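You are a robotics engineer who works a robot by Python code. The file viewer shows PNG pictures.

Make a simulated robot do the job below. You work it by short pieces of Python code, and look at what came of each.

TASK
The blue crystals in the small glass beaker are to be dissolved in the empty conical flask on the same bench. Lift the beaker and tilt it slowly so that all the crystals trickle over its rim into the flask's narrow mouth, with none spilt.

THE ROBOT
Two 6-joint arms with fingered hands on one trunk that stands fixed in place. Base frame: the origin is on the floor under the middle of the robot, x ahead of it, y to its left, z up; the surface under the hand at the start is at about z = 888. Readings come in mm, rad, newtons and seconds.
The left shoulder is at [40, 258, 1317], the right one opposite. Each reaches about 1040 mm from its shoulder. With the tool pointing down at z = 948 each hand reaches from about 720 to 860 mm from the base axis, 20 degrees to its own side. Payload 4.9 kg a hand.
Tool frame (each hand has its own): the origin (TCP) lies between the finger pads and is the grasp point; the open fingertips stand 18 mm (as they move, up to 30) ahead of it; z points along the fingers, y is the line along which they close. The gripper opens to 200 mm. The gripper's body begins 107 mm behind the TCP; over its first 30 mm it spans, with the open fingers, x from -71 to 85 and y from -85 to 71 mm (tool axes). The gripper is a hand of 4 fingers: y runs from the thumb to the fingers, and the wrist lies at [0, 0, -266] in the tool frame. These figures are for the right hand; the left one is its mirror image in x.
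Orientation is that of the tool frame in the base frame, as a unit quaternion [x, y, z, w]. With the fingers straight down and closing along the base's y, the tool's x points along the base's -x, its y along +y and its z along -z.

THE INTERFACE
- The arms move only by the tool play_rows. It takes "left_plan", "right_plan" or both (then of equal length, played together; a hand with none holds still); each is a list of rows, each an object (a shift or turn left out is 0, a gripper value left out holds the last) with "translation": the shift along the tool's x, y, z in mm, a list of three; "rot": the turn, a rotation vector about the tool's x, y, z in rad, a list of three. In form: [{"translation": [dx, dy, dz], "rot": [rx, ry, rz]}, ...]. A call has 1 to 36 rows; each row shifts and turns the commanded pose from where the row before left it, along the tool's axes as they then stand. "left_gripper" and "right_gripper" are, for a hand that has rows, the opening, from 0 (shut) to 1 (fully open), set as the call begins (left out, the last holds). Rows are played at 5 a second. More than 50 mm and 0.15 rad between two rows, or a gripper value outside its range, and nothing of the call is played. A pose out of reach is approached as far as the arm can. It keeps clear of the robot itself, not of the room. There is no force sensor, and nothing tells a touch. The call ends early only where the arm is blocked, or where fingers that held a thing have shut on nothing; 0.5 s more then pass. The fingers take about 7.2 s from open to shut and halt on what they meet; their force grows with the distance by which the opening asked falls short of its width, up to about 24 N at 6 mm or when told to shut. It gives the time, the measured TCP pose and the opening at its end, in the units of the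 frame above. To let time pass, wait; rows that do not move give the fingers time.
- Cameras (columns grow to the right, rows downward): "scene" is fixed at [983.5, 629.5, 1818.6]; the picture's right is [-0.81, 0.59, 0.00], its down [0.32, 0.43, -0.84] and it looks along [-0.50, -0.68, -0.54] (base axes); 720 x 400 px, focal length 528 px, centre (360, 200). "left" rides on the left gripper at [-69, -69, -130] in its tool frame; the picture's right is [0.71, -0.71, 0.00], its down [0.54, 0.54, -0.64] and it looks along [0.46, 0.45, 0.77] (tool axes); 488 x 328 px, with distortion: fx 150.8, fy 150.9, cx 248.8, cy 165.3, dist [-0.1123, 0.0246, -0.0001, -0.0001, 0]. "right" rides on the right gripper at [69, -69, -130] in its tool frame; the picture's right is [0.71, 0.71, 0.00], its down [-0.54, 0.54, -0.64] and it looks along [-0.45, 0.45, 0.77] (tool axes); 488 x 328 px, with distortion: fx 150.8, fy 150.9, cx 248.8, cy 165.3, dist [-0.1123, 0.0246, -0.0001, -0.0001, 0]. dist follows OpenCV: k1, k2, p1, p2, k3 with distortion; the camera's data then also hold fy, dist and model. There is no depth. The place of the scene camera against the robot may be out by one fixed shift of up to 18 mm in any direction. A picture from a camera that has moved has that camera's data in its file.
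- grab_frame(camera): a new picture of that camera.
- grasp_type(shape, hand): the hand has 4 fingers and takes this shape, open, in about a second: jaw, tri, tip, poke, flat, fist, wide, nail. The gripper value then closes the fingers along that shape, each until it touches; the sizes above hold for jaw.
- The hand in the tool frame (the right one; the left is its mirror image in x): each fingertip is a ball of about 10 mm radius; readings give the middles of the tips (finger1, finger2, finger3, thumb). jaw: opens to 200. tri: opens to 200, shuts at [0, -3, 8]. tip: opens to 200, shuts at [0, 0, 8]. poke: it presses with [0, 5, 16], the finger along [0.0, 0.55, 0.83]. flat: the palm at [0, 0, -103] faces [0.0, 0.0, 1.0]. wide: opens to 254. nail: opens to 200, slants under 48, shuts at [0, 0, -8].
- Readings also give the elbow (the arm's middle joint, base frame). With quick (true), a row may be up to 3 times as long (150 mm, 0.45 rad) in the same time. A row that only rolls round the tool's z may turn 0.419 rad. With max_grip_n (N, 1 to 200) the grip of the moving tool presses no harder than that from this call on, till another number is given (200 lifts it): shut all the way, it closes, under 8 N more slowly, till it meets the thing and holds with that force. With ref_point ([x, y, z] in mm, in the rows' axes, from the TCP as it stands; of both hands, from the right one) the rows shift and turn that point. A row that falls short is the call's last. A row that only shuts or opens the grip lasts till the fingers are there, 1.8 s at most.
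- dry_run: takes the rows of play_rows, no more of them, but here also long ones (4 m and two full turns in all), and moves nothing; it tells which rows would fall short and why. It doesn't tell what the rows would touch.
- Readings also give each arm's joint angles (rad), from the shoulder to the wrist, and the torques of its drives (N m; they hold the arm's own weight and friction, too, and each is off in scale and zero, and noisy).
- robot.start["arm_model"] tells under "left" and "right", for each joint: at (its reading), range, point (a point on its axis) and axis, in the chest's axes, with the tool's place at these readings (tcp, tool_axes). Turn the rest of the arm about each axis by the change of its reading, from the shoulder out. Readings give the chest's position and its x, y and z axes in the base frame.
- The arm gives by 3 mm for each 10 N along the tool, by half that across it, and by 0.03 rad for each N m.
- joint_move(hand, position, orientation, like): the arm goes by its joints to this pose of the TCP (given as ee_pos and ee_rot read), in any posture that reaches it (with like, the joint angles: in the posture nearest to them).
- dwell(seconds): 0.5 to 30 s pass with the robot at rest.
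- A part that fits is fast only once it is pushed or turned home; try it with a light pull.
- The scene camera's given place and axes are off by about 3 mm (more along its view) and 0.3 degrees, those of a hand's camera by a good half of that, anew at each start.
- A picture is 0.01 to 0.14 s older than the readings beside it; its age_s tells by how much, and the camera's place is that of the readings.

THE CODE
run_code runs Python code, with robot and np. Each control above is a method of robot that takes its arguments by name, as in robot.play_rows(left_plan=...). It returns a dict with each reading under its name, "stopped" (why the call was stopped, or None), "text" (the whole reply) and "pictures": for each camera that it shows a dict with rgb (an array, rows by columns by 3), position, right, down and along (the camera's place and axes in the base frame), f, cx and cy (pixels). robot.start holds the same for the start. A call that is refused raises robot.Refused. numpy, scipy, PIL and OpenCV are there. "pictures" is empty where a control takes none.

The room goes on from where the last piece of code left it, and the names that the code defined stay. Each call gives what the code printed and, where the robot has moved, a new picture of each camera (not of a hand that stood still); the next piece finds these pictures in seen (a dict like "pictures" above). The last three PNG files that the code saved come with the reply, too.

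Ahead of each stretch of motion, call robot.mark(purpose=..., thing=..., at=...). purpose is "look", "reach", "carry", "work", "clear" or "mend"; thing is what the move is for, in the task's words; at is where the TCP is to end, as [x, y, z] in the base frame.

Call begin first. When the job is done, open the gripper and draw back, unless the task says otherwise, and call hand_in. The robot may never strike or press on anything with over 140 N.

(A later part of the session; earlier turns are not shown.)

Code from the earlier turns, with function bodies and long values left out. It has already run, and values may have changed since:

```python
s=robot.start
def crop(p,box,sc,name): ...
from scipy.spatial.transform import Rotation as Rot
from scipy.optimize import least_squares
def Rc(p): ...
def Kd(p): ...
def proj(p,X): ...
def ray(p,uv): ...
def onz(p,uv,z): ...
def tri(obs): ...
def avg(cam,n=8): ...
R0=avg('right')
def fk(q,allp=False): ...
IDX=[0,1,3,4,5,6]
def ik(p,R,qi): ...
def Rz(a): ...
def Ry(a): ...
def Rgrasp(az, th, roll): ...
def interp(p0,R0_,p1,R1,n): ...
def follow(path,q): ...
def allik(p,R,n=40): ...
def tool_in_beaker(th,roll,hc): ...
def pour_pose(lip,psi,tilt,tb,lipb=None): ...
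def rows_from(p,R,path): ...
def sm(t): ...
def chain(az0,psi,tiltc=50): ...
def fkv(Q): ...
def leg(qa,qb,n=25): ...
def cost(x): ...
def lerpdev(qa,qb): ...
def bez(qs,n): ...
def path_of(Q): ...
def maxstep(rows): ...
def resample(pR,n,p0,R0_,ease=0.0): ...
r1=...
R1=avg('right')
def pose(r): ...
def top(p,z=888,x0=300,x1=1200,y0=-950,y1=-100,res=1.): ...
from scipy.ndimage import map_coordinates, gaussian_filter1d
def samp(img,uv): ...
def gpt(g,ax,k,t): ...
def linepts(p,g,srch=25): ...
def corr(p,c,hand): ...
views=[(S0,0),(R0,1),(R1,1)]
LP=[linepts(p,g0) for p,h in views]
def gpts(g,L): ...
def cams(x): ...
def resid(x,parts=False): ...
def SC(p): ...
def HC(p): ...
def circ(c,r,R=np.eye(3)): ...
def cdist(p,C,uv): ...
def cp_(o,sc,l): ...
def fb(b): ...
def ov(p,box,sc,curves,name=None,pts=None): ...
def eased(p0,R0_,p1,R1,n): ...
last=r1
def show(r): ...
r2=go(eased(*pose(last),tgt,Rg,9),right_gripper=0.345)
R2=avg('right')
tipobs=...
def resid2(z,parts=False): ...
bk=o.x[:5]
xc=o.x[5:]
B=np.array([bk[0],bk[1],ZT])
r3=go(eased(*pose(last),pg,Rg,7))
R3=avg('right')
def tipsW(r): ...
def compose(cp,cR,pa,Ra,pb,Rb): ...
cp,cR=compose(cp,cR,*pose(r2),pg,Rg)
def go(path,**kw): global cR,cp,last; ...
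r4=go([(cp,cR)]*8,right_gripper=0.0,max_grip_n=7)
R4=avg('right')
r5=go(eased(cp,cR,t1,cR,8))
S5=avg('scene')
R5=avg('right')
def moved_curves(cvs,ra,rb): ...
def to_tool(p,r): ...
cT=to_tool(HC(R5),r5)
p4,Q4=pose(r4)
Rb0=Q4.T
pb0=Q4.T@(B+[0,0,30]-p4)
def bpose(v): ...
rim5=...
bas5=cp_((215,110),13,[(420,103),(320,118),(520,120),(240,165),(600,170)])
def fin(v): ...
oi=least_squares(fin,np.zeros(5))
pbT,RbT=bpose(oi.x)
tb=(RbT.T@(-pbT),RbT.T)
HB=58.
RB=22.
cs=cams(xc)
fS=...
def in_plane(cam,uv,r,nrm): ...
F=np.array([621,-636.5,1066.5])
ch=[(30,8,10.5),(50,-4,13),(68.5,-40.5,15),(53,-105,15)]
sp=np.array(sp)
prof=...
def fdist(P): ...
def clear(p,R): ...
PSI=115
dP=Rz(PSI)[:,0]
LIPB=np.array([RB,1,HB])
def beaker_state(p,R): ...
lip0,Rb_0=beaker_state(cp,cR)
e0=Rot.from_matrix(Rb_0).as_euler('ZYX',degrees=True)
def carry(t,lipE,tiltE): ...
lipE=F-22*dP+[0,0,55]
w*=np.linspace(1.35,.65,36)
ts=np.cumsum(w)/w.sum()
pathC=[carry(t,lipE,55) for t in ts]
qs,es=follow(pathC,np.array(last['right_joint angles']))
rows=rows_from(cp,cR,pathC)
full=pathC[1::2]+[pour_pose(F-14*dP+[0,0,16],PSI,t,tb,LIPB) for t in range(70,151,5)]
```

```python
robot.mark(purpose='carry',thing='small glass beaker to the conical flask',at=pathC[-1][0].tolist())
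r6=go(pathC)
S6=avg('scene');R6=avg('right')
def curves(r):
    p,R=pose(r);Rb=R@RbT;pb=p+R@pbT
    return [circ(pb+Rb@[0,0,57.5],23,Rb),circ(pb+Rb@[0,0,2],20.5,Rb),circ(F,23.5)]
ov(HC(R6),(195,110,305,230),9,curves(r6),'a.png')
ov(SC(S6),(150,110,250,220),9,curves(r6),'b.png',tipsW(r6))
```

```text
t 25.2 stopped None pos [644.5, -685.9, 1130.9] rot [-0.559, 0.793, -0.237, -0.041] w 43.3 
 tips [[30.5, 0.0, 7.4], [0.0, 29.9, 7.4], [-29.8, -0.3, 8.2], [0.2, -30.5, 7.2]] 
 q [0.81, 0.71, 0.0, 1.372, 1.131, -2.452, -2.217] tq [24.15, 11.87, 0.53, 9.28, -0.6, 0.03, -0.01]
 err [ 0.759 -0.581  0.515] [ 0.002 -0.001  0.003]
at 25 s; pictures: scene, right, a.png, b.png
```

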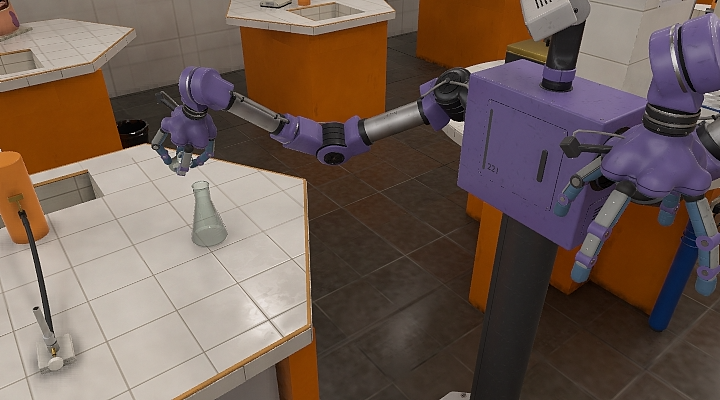

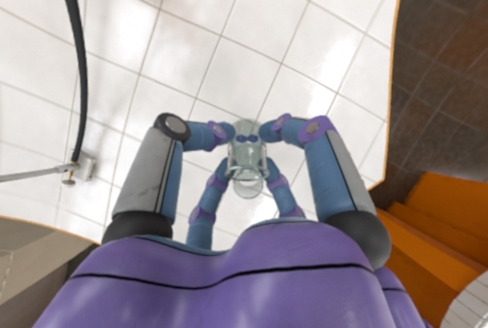

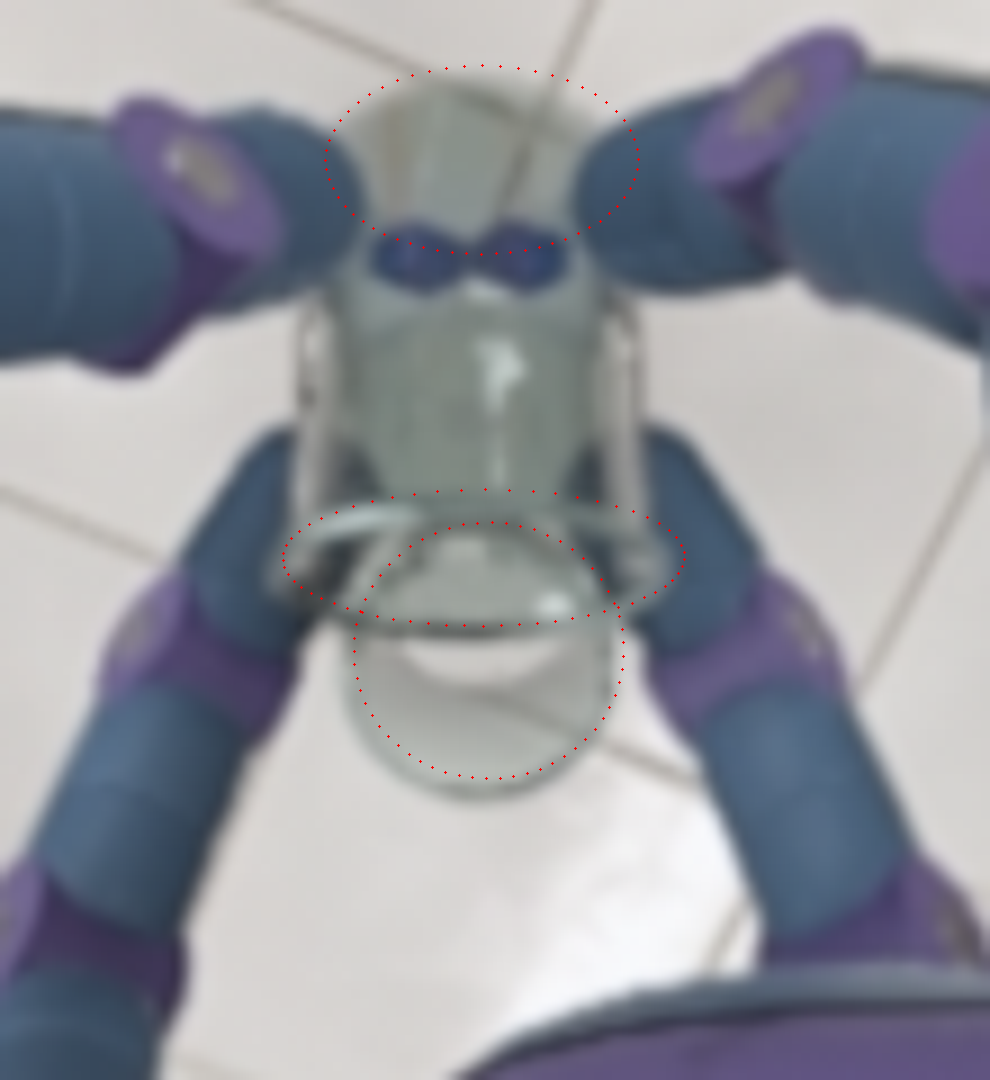

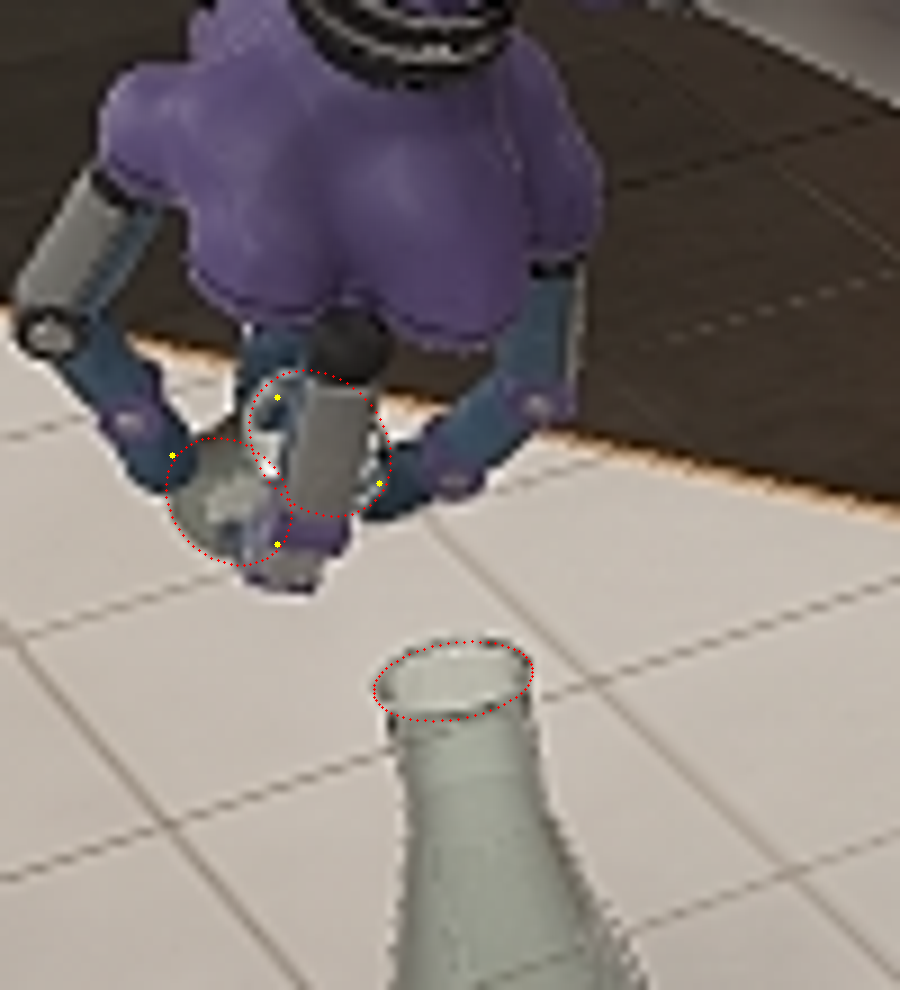

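```python
prs=[(R0,s),(R1,r1),(R2,r2),(R3,r3),(R4,r4),(R5,r5),(R6,r6)]
tt=[to_tool(p,r) for p,r in prs]
Mm=Rot.from_matrix([Rc(t) for t in tt]).mean()
for t in tt: print(t['position'],(Rot.from_matrix(Rc(t))*Mm.inv()).as_rotvec())
views.append((R6,1)); LP.append(linepts(HC(R6),xc[:6],12)); print(len(LP[-1]))
views.append((R5,1)); LP.append(linepts(HC(R5),xc[:6],10)); print(len(LP[-1]))
crop(R6,(228,162,270,204),22,'a.png')
crop(R6,(228,125,268,150),22,'b.png')
# radial edge of the flask mouth, lower half
gr=R6['f32'].mean(2);cen=np.array([248.3,184.4])
for a in (0,20,45,90,135,160,180):
    rr=np.arange(11,18.1,.5);print(a,samp(gr,cen+rr[:,None]*np.array([np.cos(np.radians(a)),np.sin(np.radians(a))])).round(0))
```

```text
[  69.159  -68.23  -129.33 ] [ 0.001  0.001 -0.001]
[  68.908  -67.809 -130.181] [-0.002  0.001 -0.002]
[  69.128  -69.371 -129.134] [-0.004 -0.002  0.001]
[  67.64   -67.44  -129.069] [0.001 0.    0.002]
[  67.702  -67.501 -129.119] [0.001 0.001 0.001]
[  68.856  -68.362 -129.244] [-0.     0.002  0.001]
[  66.799  -69.63  -129.652] [ 0.003 -0.003 -0.003]
161
72
0 [157. 158. 159. 159. 156. 156. 156. 166. 182. 194. 204. 204. 198. 180. 155.]
20 [164. 166. 167. 167. 167. 165. 163. 171. 181. 194. 207. 214. 219. 221. 223.]
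45 [174. 177. 175. 171. 166. 161. 160. 167. 183. 197. 207. 210. 212. 213. 214.]
90 [184. 183. 181. 173. 163. 160. 159. 170. 184. 195. 206. 210. 211. 212. 212.]
135 [177. 178. 178. 178. 176. 173. 172. 177. 187. 198. 207. 212. 215. 215. 214.]
160 [164. 165. 167. 168. 166. 165. 166. 168. 175. 186. 196. 204. 210. 211. 211.]
180 [159. 160. 159. 158. 158. 159. 163. 170. 178. 188. 196. 202. 207. 209. 207.]
at 25 s; pictures: a.png, b.png
```

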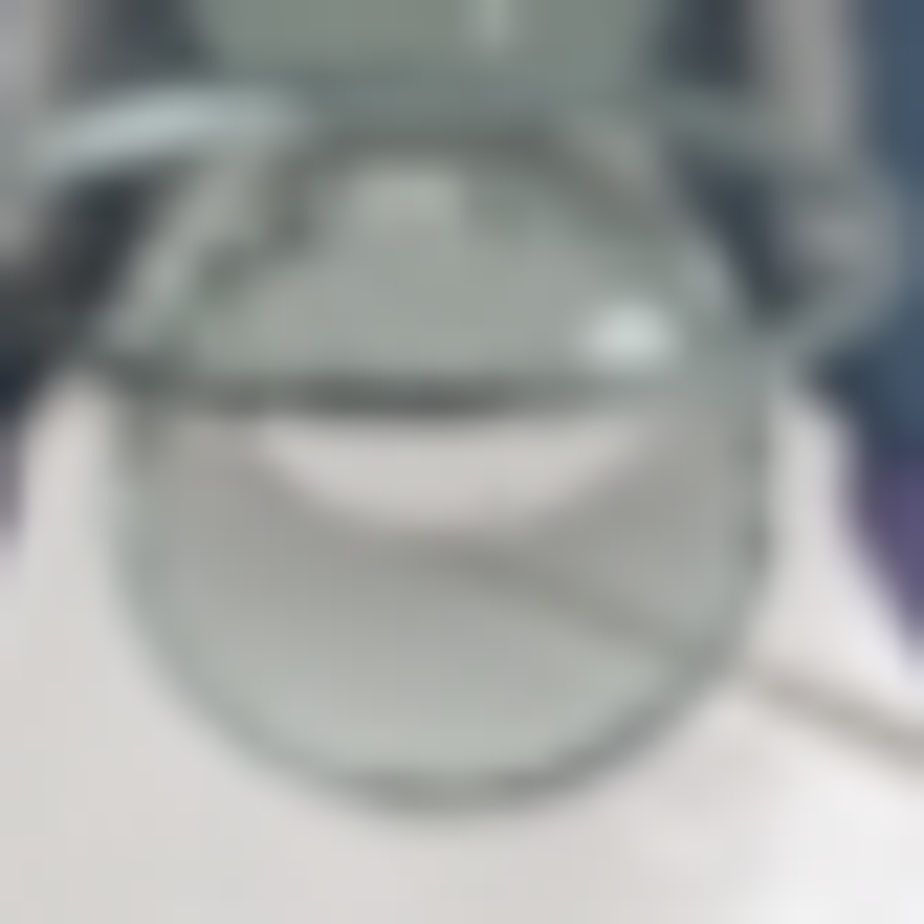

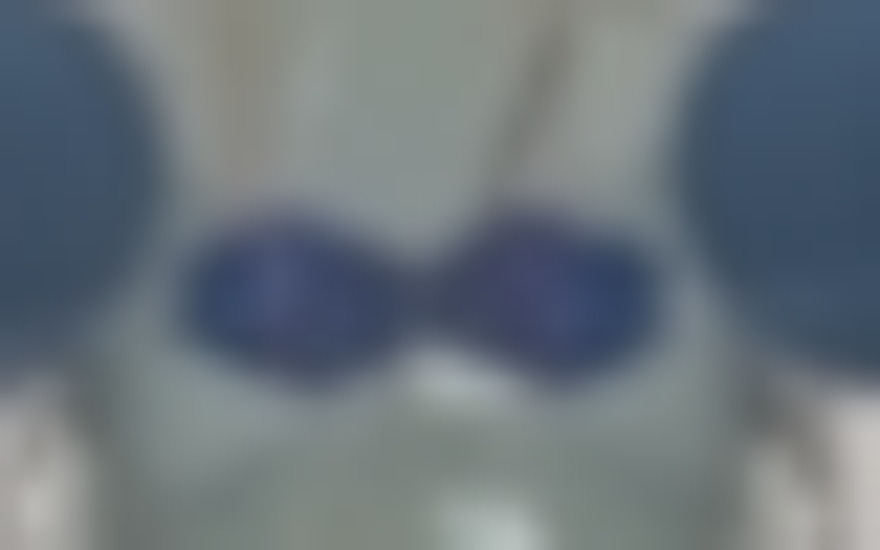

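```python
def edge_pts(p,cen,angs,r0,r1):
    gr=p['f32'].mean(2);out=[]
    for a in np.radians(angs):
        u=np.array([np.cos(a),np.sin(a)]);rr=np.arange(r0,r1,.1)
        g=gaussian_filter1d(samp(gr,cen+rr[:,None]*u),5,order=1,mode='nearest');out.append(cen+rr[np.argmax(g)]*u)
    return np.array(out)
f6=edge_pts(R6,cen,[-5,5,15,45,60,75,90,105,120,135,150,165,180],12,18)
f0=cp_((168,104),18,[(140,690),(150,760),(200,815),(280,835),(350,810),(378,750)])
fobs=[(0,fS,.6),(1,f0,.6),(4,f6,.25)]
def resid(x,parts=False):
    cs=cams(x);rs=[((proj(c,gpts(x[:6],L))-L[:,3:5])*L[:,5:7]).sum(1)/.3 for c,L in zip(cs,LP)]
    rs.append(np.concatenate([(proj(cs[0],X)[0]-uv)/1.2 for X,uv in tipobs]))
    nh=sum(h for p,h in views)
    rs.append(np.r_[x[6:9]/12,x[9:12]/.005,x[12:15]/1.8,x[15:18]/.003,(x[18])/.3,x[19:19+6*nh]/np.tile([.8]*3+[.002]*3,nh),(x[5]-888)/3])
    return rs if parts else np.concatenate(rs)
def resid3(z):
    cs=cams(z[9:]);C=circ(z[:3],z[3])
    return np.r_[resid2(z[4:]),np.concatenate([cdist(cs[i],C,u)/sg for i,u,sg in fobs])]
def BA():
    global xc,bk,F,RF
    nh=sum(h for p,h in views)
    o=least_squares(resid3,np.r_[F,24,bk,xc,np.zeros(19+6*nh-len(xc))],loss='soft_l1',f_scale=1.5,x_scale='jac',max_nfev=25)
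    sd=np.sqrt(np.diag(np.linalg.inv(o.jac.T@o.jac)))
    F=o.x[:3];RF=o.x[3];bk=o.x[4:9];xc=o.x[9:]
    print('F',F,RF,sd[:4]);print(bk,xc[:6],xc[6:12],xc[12:19],xc[19:].reshape(-1,6),sep='\n')
    cs=cams(xc);print([cdist(cs[i],circ(F,RF),u).round(1) for i,u,sg in fobs]);return cs
cs=BA()
for c,r in zip(cs[1:],[s,r1,r2,r6,r5]):
    t=to_tool(c,r);print(t['position'],(Rot.from_matrix(Rc(t))*Mm.inv()).as_rotvec(),proj(t,[0,0,8]))
```

```text
F [ 620.714 -634.259 1067.733] 23.780873959007973 [0.798 0.721 0.912 0.211]
[ 906.599 -297.757  946.492   22.872   19.932]
[ 805.181 -400.881    0.024  164.318  164.716  888.547]
[15.992 -2.694 -4.598  0.001  0.002  0.004]
[ 0.995  1.305  1.092  0.002 -0.002 -0.002 -0.064]
[[ 0.759 -1.595  0.905  0.004  0.     0.001]
 [-0.665  0.104 -0.185  0.001  0.001 -0.001]
 [-0.215  1.066 -0.304  0.001 -0.001 -0.002]
 [ 0.276 -0.267 -0.45  -0.002 -0.001  0.001]
 [ 0.067  0.62   0.398 -0.002 -0.    -0.   ]]
[array([ 0.4,  0.2,  0.2,  0.3,  0. , -0.2, -0.3,  0.4,  0.4,  0.4,  0.4, -0. ]), array([-0.3,  0.3,  0.6,  0.2, -0.4, -0.6]), array([-0. , -0.1,  0.2, -0. , -0. ,  0. ,  0. ,  0.1, -0.1, -0.1,  0. ,  0.1, -0.2])]
[  69.643  -66.231 -127.616] [ 0.007 -0.001 -0.002] [[246.515 151.806]]
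[  67.961  -66.404 -130.387] [ 0.001  0.    -0.005] [[247.832 150.555]]
[  68.038  -67.177 -130.047] [-0.001 -0.005 -0.003] [[247.614 151.367]]
[  66.843  -67.879 -129.835] [ 0.003 -0.006 -0.004] [[248.605 150.657]]
[  67.885  -65.893 -129.339] [-0.    -0.    -0.001] [[247.547 150.903]]
at 25 s; pictures: none, as the robot has not moved
```

```python
def camW(img,r):
    P,R=pose(r);q=dict(cT);q['rgb']=img['rgb'];q['f32']=img['f32'];q['position']=P+R@cT['position']
    for k in('right','down','along'): q[k]=R@cT[k]
    return q
def rel(img,r,pts):
    c=camW(img,r);lip,Rb=beaker_state(*pose(r))
    o=least_squares(lambda v:cdist(c,circ([v[0],v[1],F[2]],v[2]),pts),[*F[:2],RF])
    M=np.array([*o.x[:2],F[2]])
    print('mouth',o.x,'rms',o.fun.std().round(2),'lip rel (along,lat,up)',Rz(PSI).T@(lip-M),'euler',Rot.from_matrix(Rz(PSI).T@Rb).as_euler('YXZ',degrees=True));return M
M6=rel(R6,r6,f6)
Fa=(F+M6)/2;print(Fa)
lipA=Fa-14*dP+[0,0,21]
n=16;w=np.ones(n);w[[0,-1]]=.4;w[[1,-2]]=.8;ts=np.cumsum(w)/w.sum()
pathT=[pour_pose(lipE+(lipA-lipE)*t,PSI,55+(87-55)*t,tb,LIPB) for t in ts]
print([tuple(map(float,clear(*a))) for a in pathT])
robot.mark(purpose='work',thing='pour the blue crystals into the conical flask',at=pathT[-1][0].tolist())
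r7=go(pathT)
S7=avg('scene');R7=avg('right')
ov(camW(R7,r7),(195,110,305,230),9,curves(r7),'a.png')
ov(SC(S7),(150,120,250,230),9,curves(r7),'b.png',tipsW(r7))
```

```text
mouth [ 620.422 -634.047   23.769] rms 0.09 lip rel (along,lat,up) [-25.308   0.15   54.306] euler [54.954 -0.21   0.006]
[ 620.568 -634.153 1067.733]
[(37.6, 44.1), (35.9, 43.2), (33.7, 41.9), (31.5, 40.4), (29.3, 39.0), (27.1, 37.4), (24.9, 35.7), (22.8, 34.0), (20.7, 32.2), (18.6, 30.3), (16.5, 28.3), (14.5, 26.0), (12.5, 23.7), (10.7, 21.5), (9.2, 19.7), (8.5, 18.8)]
t 28.7 stopped None pos [635.8, -665.6, 1113.5] rot [-0.497, 0.711, -0.49, -0.087] w 43.3 
 tips [[30.5, 0.0, 7.4], [0.0, 29.9, 7.4], [-29.9, -1.1, 7.7], [0.2, -30.5, 7.2]] 
 q [0.412, 0.649, 0.0, 1.758, 0.389, -1.977, -2.334] tq [19.58, 13.01, 0.61, 9.51, -1.33, 0.14, 0.05]
 err [-0.092  1.467  0.35 ] [ 0.005 -0.001 -0.004]
at 29 s; pictures: scene, right, a.png, b.png
```

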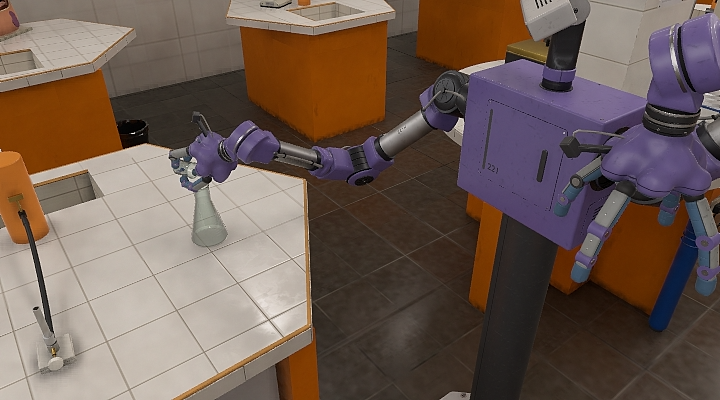

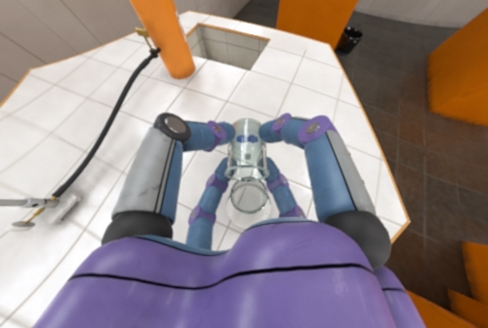

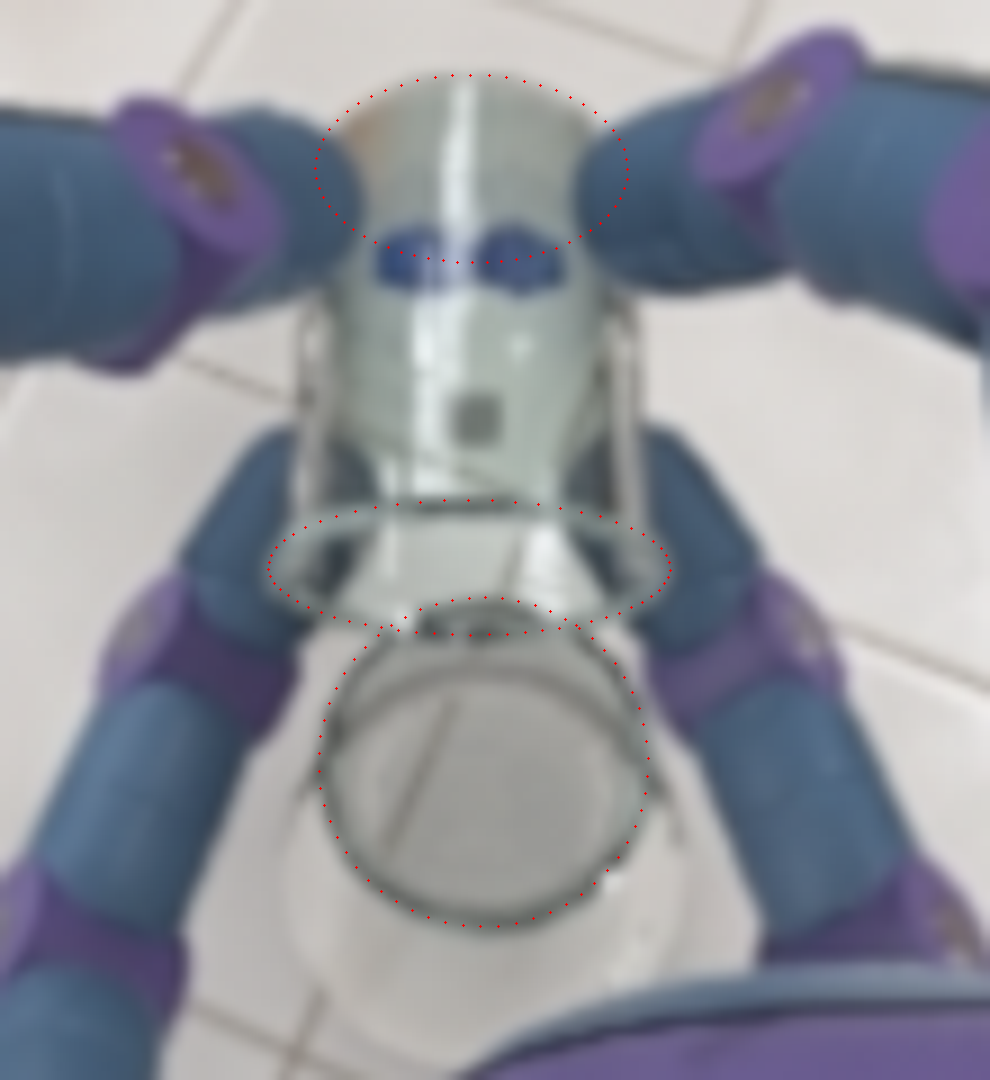

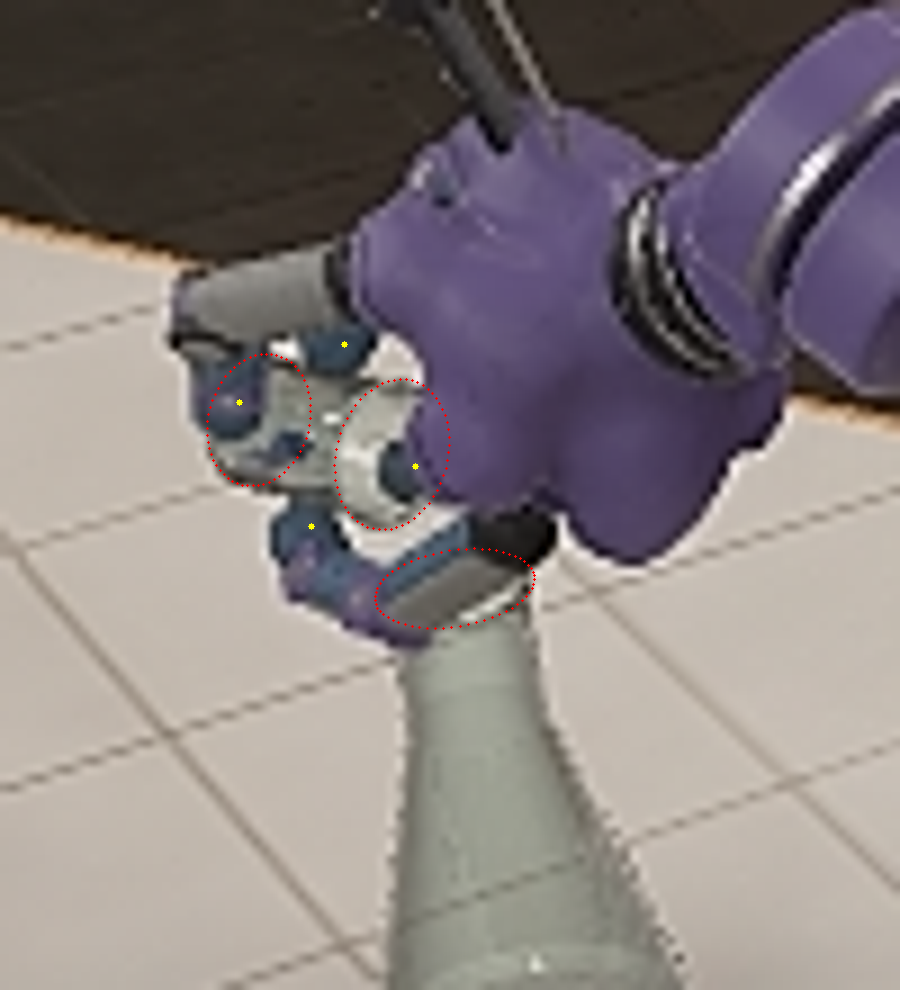

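```python
c7=proj(camW(R7,r7),F)[0]+[0,.5]
f7=edge_pts(R7,c7,[-35,-25,25,35,60,75,90,105,120,135,150,160,205,215],15,22)
M7=rel(R7,r7,f7)
for img,r,pts in((R6,r6,f6),(R7,r7,f7)):
    o=least_squares(lambda v:cdist(camW(img,r),circ(v,RF),pts),F);print(o.x)
o=least_squares(lambda v:np.r_[cdist(camW(R6,r6),circ(v[:3],v[3]),f6),cdist(camW(R7,r7),circ(v[:3],v[3]),f7)],[*F,RF]);print(o.x)
lip,Rb=beaker_state(*pose(r7))
print('cmd lip rel',Rz(PSI).T@(beaker_state(cp,cR)[0]-M7))
for uv in [(195+418/9,110+260/9),(195+522/9,110+260/9),(195+376/9,110+260/9),(195+567/9,110+260/9)]: print('crystal',Rz(PSI).T@(onz(camW(R7,r7),uv,lip[2]+6)-M7))
for uv in [(195+302/9,110+660/9),(195+645/9,110+660/9)]: print('knuckle inner',Rz(PSI).T@(onz(camW(R7,r7),uv,lip[2]-4)-M7))
ov(camW(R7,r7),(220,160,278,220),16,[circ(M7,RF),circ(M7,19)],'a.png',[lip,[*lip[:2],F[2]],M7])
```

```text
mouth [ 620.235 -633.7     24.002] rms 0.18 lip rel (along,lat,up) [-13.095  -0.8    21.431] euler [86.793  0.191 -0.187]
[ 620.405 -634.01  1067.621]
[ 620.124 -633.46  1069.517]
[ 620.314 -633.82  1066.432   24.097]
cmd lip rel [-14.551  -0.111  21.   ]
crystal [-65.257  -9.153  27.431]
crystal [-65.212   5.329  27.431]
crystal [-65.289 -15.009  27.431]
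crystal [-65.208  11.598  27.431]
knuckle inner [-10.895 -24.272  17.431]
knuckle inner [-10.787  21.273  17.431]
at 29 s; pictures: a.png
```

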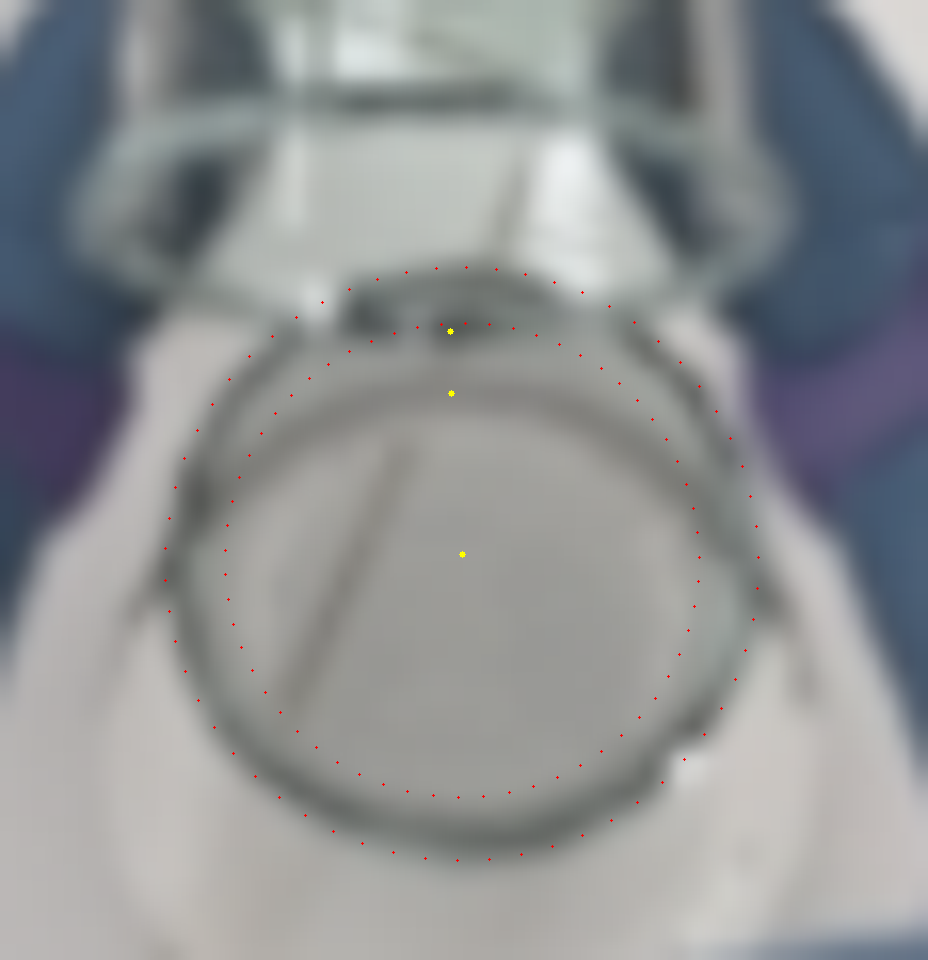

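```python
dL=Rz(PSI)[:,1]
Fm=(M6+M7)/2;F=Fm.copy()
lipP=Fm-13*dP+1.2*dL+[0,0,15]
tl=list(87+np.cumsum([.6,1,1.2,1.2,1.2,1.2,1.1,1,.8,.7]))+list(97+.5*np.arange(1,27))
pathP=[pour_pose(lipA+(lipP-lipA)*sm(min(1,(i+1)/7)),PSI,t,tb,LIPB) for i,t in enumerate(tl)]
print(tl[-1],[tuple(map(float,clear(*a))) for a in pathP[::5]])
robot.mark(purpose='work',thing='pour the blue crystals into the conical flask',at=pathP[-1][0].tolist())
r8=go(pathP)
S8=avg('scene');R8=avg('right')
ov(camW(R8,r8),(185,110,315,250),7,curves(r8),'a.png')
ov(SC(S8),(150,130,260,260),8,curves(r8)[2:],'b.png')
```

```text
110.0 [(8.5, 18.4), (3.9, 13.2), (3.5, 12.9), (3.5, 12.9), (3.4, 12.9), (3.3, 13.0), (3.2, 13.0), (3.1, 13.0)]
t 36.2 stopped None pos [630.8, -655.3, 1113.1] rot [0.432, -0.613, 0.651, 0.116] w 43.4 
 tips [[30.5, 0.0, 7.4], [0.0, 29.9, 7.4], [-29.9, -1.1, 7.7], [0.2, -30.5, 7.2]] 
 q [0.227, 0.525, 0.0, 1.794, -0.283, -1.599, -2.353] tq [17.37, 11.41, 0.39, 10.69, -1.76, 0.13, 0.05]
 err [ 1.439  0.835 -0.824] [0.001 0.002 0.002]
at 36 s; pictures: scene, right, a.png, b.png
```

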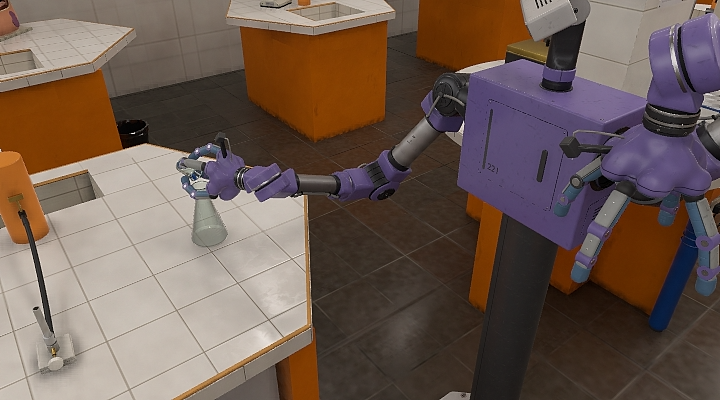

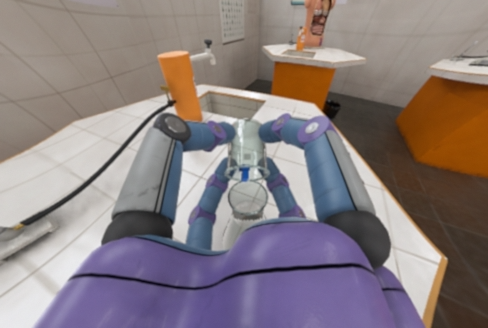

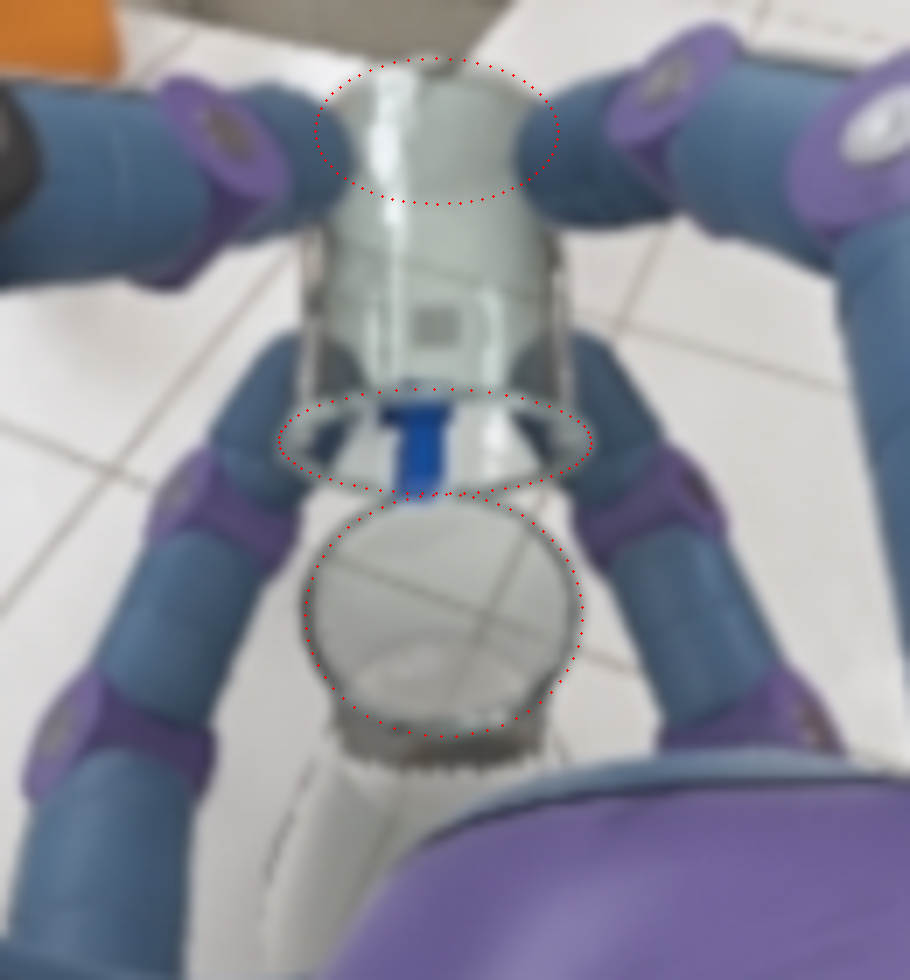

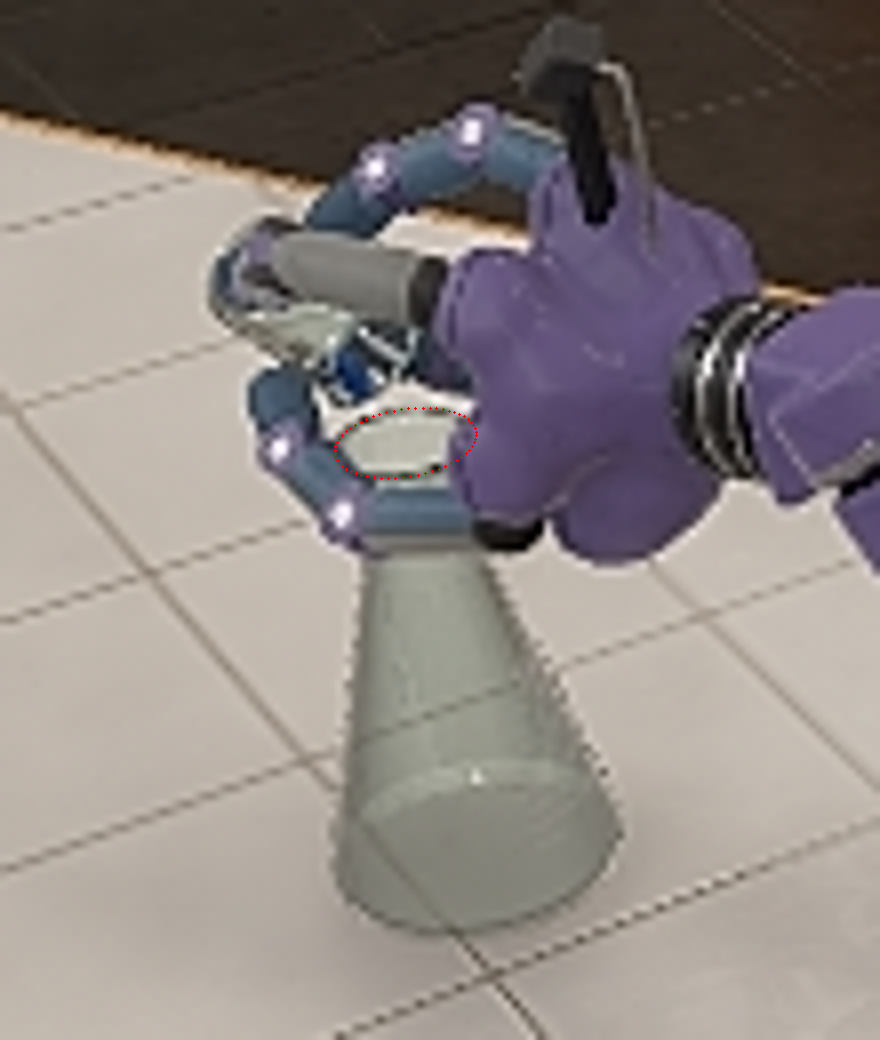

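```python
S8b=avg('scene');R8b=avg('right')
c=camW(R8b,r8);P=proj(c,circ(F,RF));gr=R8b['f32'].mean(2);cen8=P[:-1].mean(0)
def mouth_pts(img,r):
    c=camW(img,r);P=proj(c,circ(F,RF));cen=P[:-1].mean(0);out=[]
    for u in P[:-1:8]:
        a=np.degrees(np.arctan2(*(u-cen)[::-1]));rr=np.linalg.norm(u-cen)
        if -55<a<35 or a>145 or a<-125: out.append(edge_pts(img,cen,[a],rr-2.5,rr+2.5)[0])
    return np.array(out)
M8=rel(R8b,r8,mouth_pts(R8b,r8));lip,Rb=beaker_state(*pose(r8))
print('front crystal',Rz(PSI).T@(onz(c,(185+420/7,110+470/7),lip[2]+7)-M8))
print('tri',Rz(PSI).T@(tri([(c,(185+420/7,110+470/7)),(SC(S8),(150+356/8,130+383/8))])[0]-M8))
ov(c,(220,155,278,222),14,[circ(M8,RF)],'a.png',[lip,[*lip[:2],F[2]],M8])
ov(SC(S8b),(178,160,222,200),20,curves(r8),'b.png',[lip,[*lip[:2],F[2]],M8])
```

```text
mouth [ 621.264 -634.362   24.12 ] rms 0.12 lip rel (along,lat,up) [-11.968   0.234  14.192] euler [109.918  -0.105   0.022]
front crystal [-11.793  -3.381  21.192]
tri [-12.248  -3.637  21.734]
at 36 s; pictures: a.png, b.png
```

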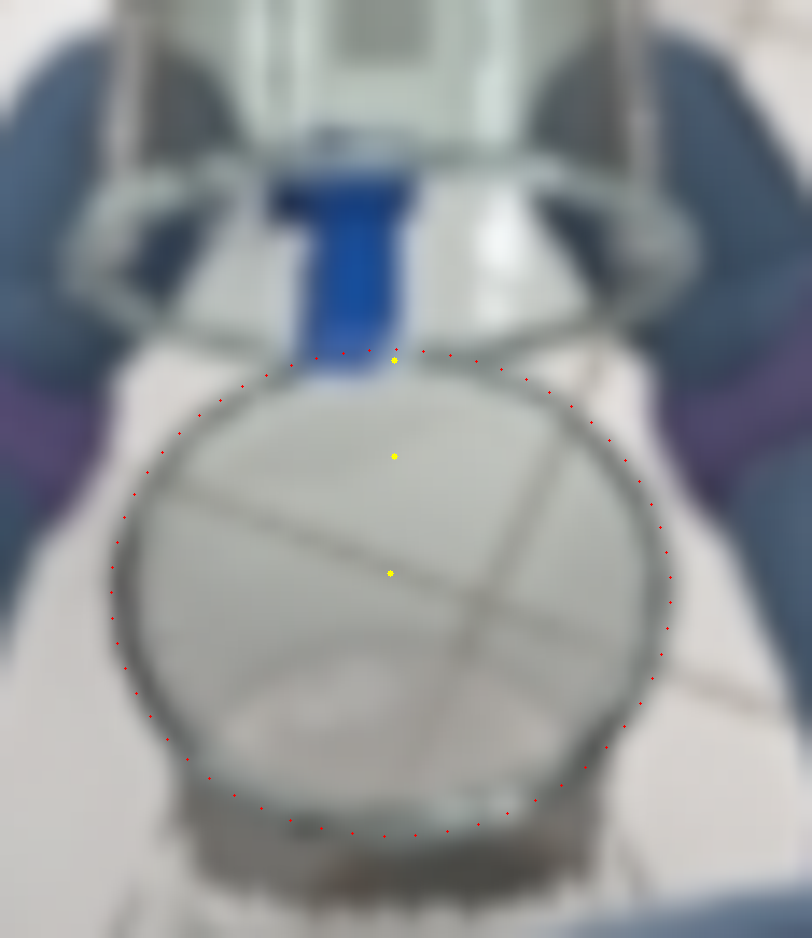

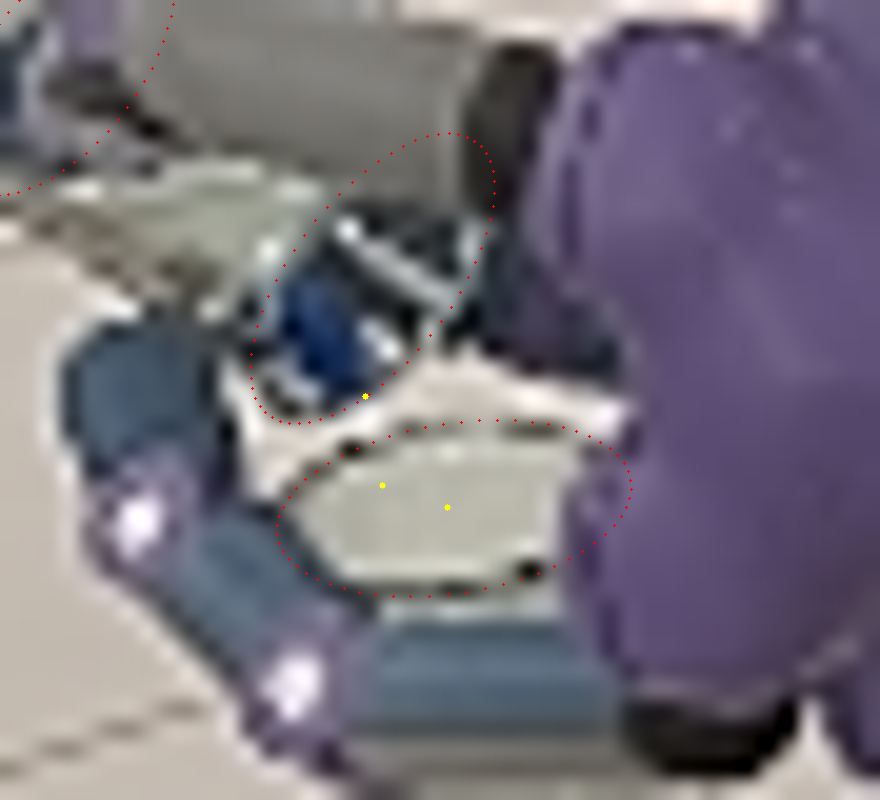

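```python
lipQ=lipP+2*dP+0.7*dL
tl=110+.5*np.arange(1,25)
pathQ=[pour_pose(lipP+(lipQ-lipP)*min(1,(i+1)/6),PSI,t,tb,LIPB) for i,t in enumerate(tl)]
robot.mark(purpose='work',thing='pour the blue crystals into the conical flask',at=pathQ[-1][0].tolist())
r9=go(pathQ)
S9=avg('scene');R9=avg('right')
ov(camW(R9,r9),(185,110,315,250),7,curves(r9),'a.png')
ov(SC(S9),(150,130,260,260),8,curves(r9)[2:],'b.png')
M9=rel(R9,r9,mouth_pts(R9,r9))
```

```text
t 41.4 stopped None pos [624.8, -648.0, 1112.6] rot [0.388, -0.556, 0.724, 0.128] w 43.5 
 tips [[30.0, -0.7, 8.4], [0.0, 29.9, 7.4], [-29.9, -1.1, 7.7], [0.2, -30.5, 7.2]] 
 q [0.166, 0.461, 0.0, 1.745, -0.646, -1.431, -2.258] tq [16.58, 10.65, 0.35, 11.16, -1.78, -0.09, -0.01]
 err [-0.239  0.523 -2.928] [ 0.006 -0.003 -0.001]
mouth [ 619.594 -634.933   24.223] rms 0.35 lip rel (along,lat,up) [-9.631  0.616 12.091] euler [121.747   0.217  -0.196]
at 41 s; pictures: scene, right, a.png, b.png
```

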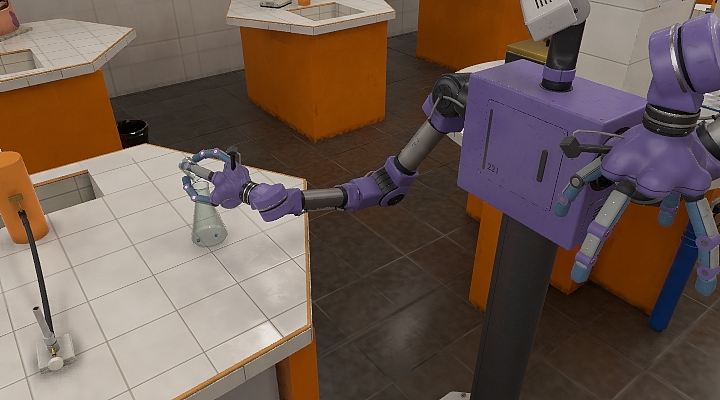

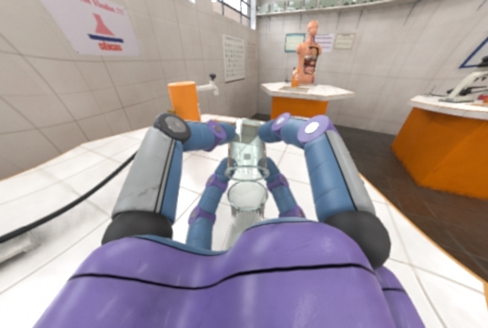

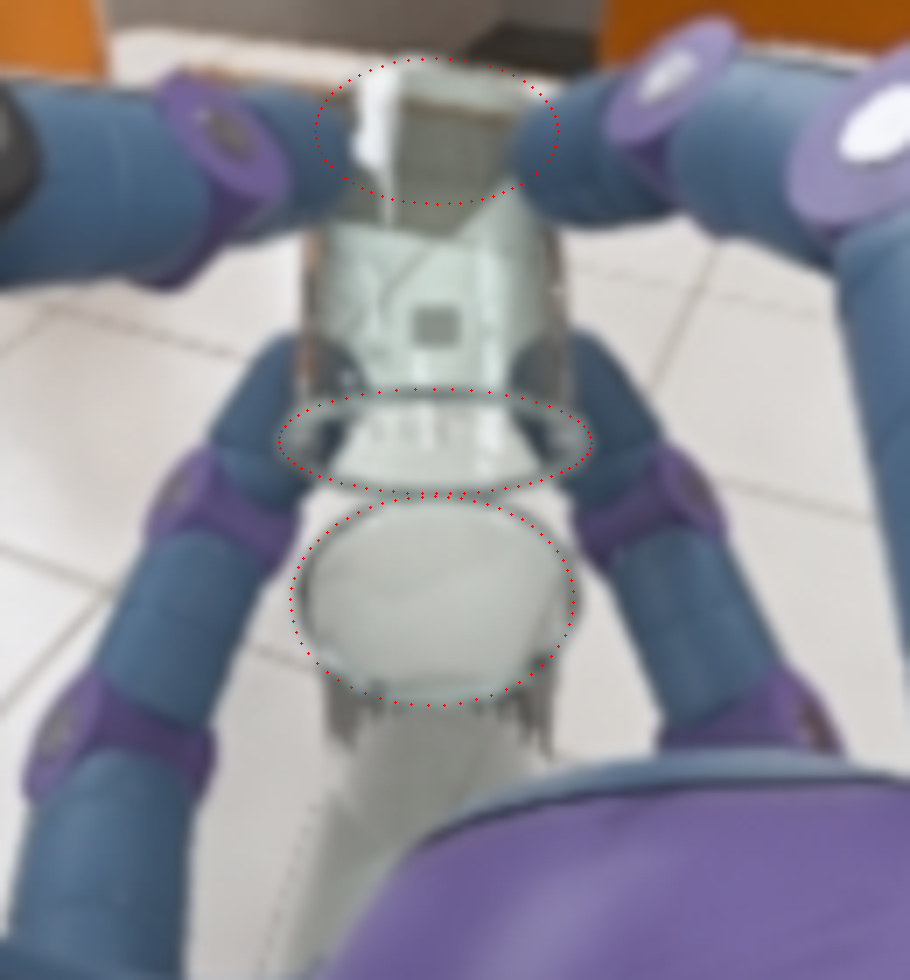

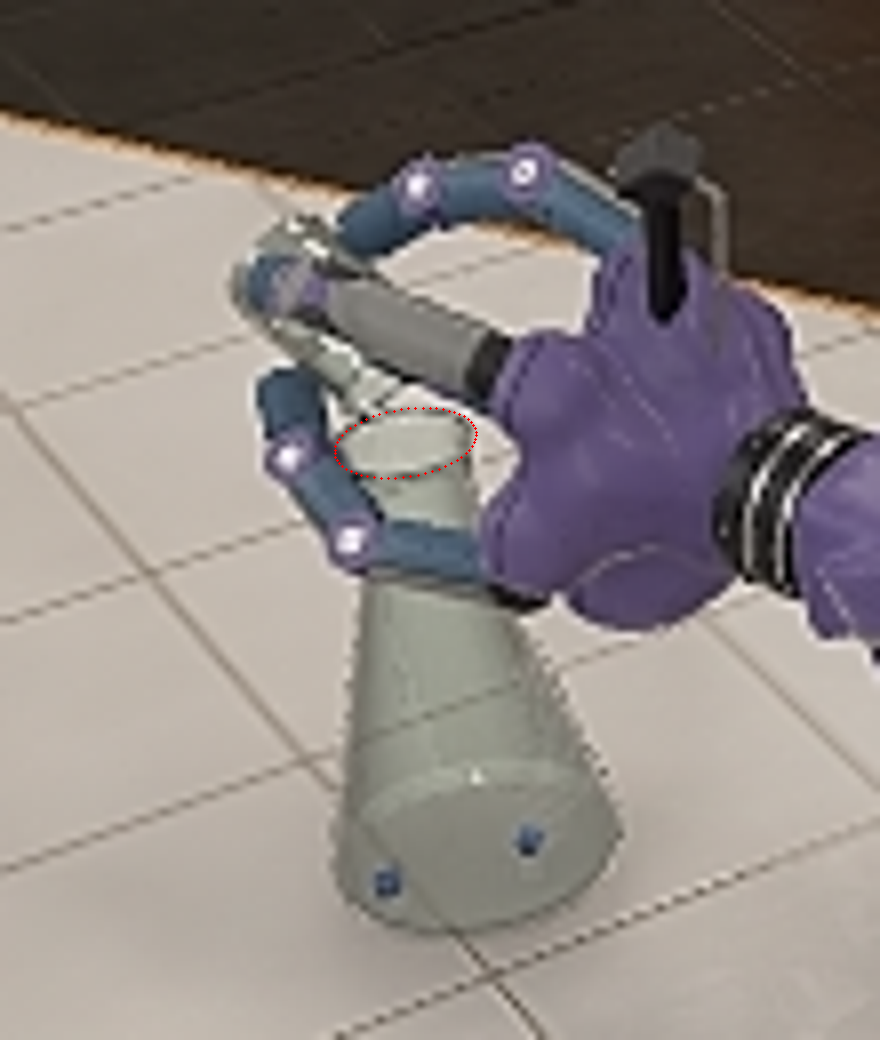

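```python
from scipy.interpolate import PchipInterpolator
ZT=xc[5];B=np.array([bk[0],bk[1],ZT])
lipH=B+LIPB+[-3,0,45]
# keys: row, lip xyz, azimuth, tilt
def key(t):
    l,Rb=beaker_state(*carry(t,lipE,55));e=Rot.from_matrix(Rb).as_euler('ZYX',degrees=True);return [*l,e[0],max(e[1],0)]
K=np.array([[-1,*lipQ,PSI,122],[0,*lipQ,PSI,122],[4,*(lipQ+[0,0,28]),PSI,113],[8,*(lipQ-4*dP+[0,0,42]),PSI,89],[14,*(lipE+[4,2,4]),PSI-4,54],[18,*key(.8)],[22,*key(.58)],[26,*key(.35)],[30,*key(.13)],[33,*(lipH+[-6,-6,42]),2,0],[36,*lipH,0,0],[37,*lipH,0,0]])
V=PchipInterpolator(K[:,0],K[:,1:])(np.arange(1,37))
pathB=[pour_pose(v[:3],v[3],v[4],tb,LIPB) for v in V]
qs,es=follow(pathB,np.array(last['right_joint angles']))
cl=[tuple(map(float,clear(*a))) for a in pathB]
print(cl);print(es.max(),qs.min(0),qs.max(0),abs(np.diff(qs,axis=0)).max(0));ms=maxstep(rows_from(cp,cR,pathB));print(ms)
if es.max()<.1 and ms[0]<50 and ms[1]<.15 and min(min(c) for c in cl[8:])>20 and qs[:,5].min()>-2.8:
    robot.mark(purpose='carry',thing='empty beaker back to its place',at=pour_pose(B+LIPB,0,0,tb,LIPB)[0].tolist())
    r10=go(pathB)
    S10=avg('scene');R10=avg('right')
    ov(camW(R10,r10),(195,80,305,200),8,curves(r10)[:2]+[circ(B,20)],'a.png')
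    ov(SC(S10),(165,165,255,260),9,[circ(F,RF)],'b.png')
    p,R=pose(r10);print('base',p+R@pbT,Rot.from_matrix(R@RbT).as_euler('ZYX',degrees=True))
```

```text
[(3.3, 16.7), (8.6, 24.9), (16.3, 34.1), (23.0, 41.1), (28.7, 45.8), (34.5, 50.1), (39.0, 53.4), (40.5, 54.8), (40.7, 55.0), (41.1, 54.7), (41.5, 53.2), (42.0, 51.5), (41.8, 49.6), (41.2, 47.8), (39.2, 43.2), (39.2, 35.6), (42.2, 31.7), (51.7, 37.1), (54.1, 48.2), (58.1, 64.8), (69.1, 85.6), (87.5, 109.1), (106.5, 134.6), (127.5, 161.9), (122.9, 190.1), (128.3, 217.9), (143.5, 245.7), (166.3, 273.0), (194.0, 296.5), (222.6, 317.5), (253.3, 338.2), (283.0, 356.9), (300.2, 366.0), (304.1, 367.4), (306.9, 368.2), (306.4, 368.6)]
1.3780617139774896e-11 [ 0.17   0.055  0.     0.604 -0.611 -2.749 -2.388] [ 1.331  0.699  0.     1.839  1.446 -1.448 -0.376] [0.099 0.056 0.    0.134 0.203 0.12  0.153]
(np.float64(29.737320027730313), np.float64(0.13849184624427582))
t 49.1 stopped None pos [899.2, -294.9, 967.9] rot [0.37, 0.899, 0.093, 0.214] w 43.5 
 tips [[30.0, -0.7, 8.4], [0.0, 29.9, 7.4], [-29.5, -0.2, 8.9], [0.2, -30.5, 7.2]] 
 q [1.07, 0.056, 0.0, 0.679, 0.499, -1.522, -0.391] tq [33.35, 0.29, 0.57, 12.46, -0.06, 0.66, -0.04]
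 err [-0.849  1.836 -2.649] [0.008 0.002 0.003]
base [ 902.675 -295.604  930.883] [0.153 0.12  0.477]
at 49 s; pictures: scene, right, a.png, b.png
```

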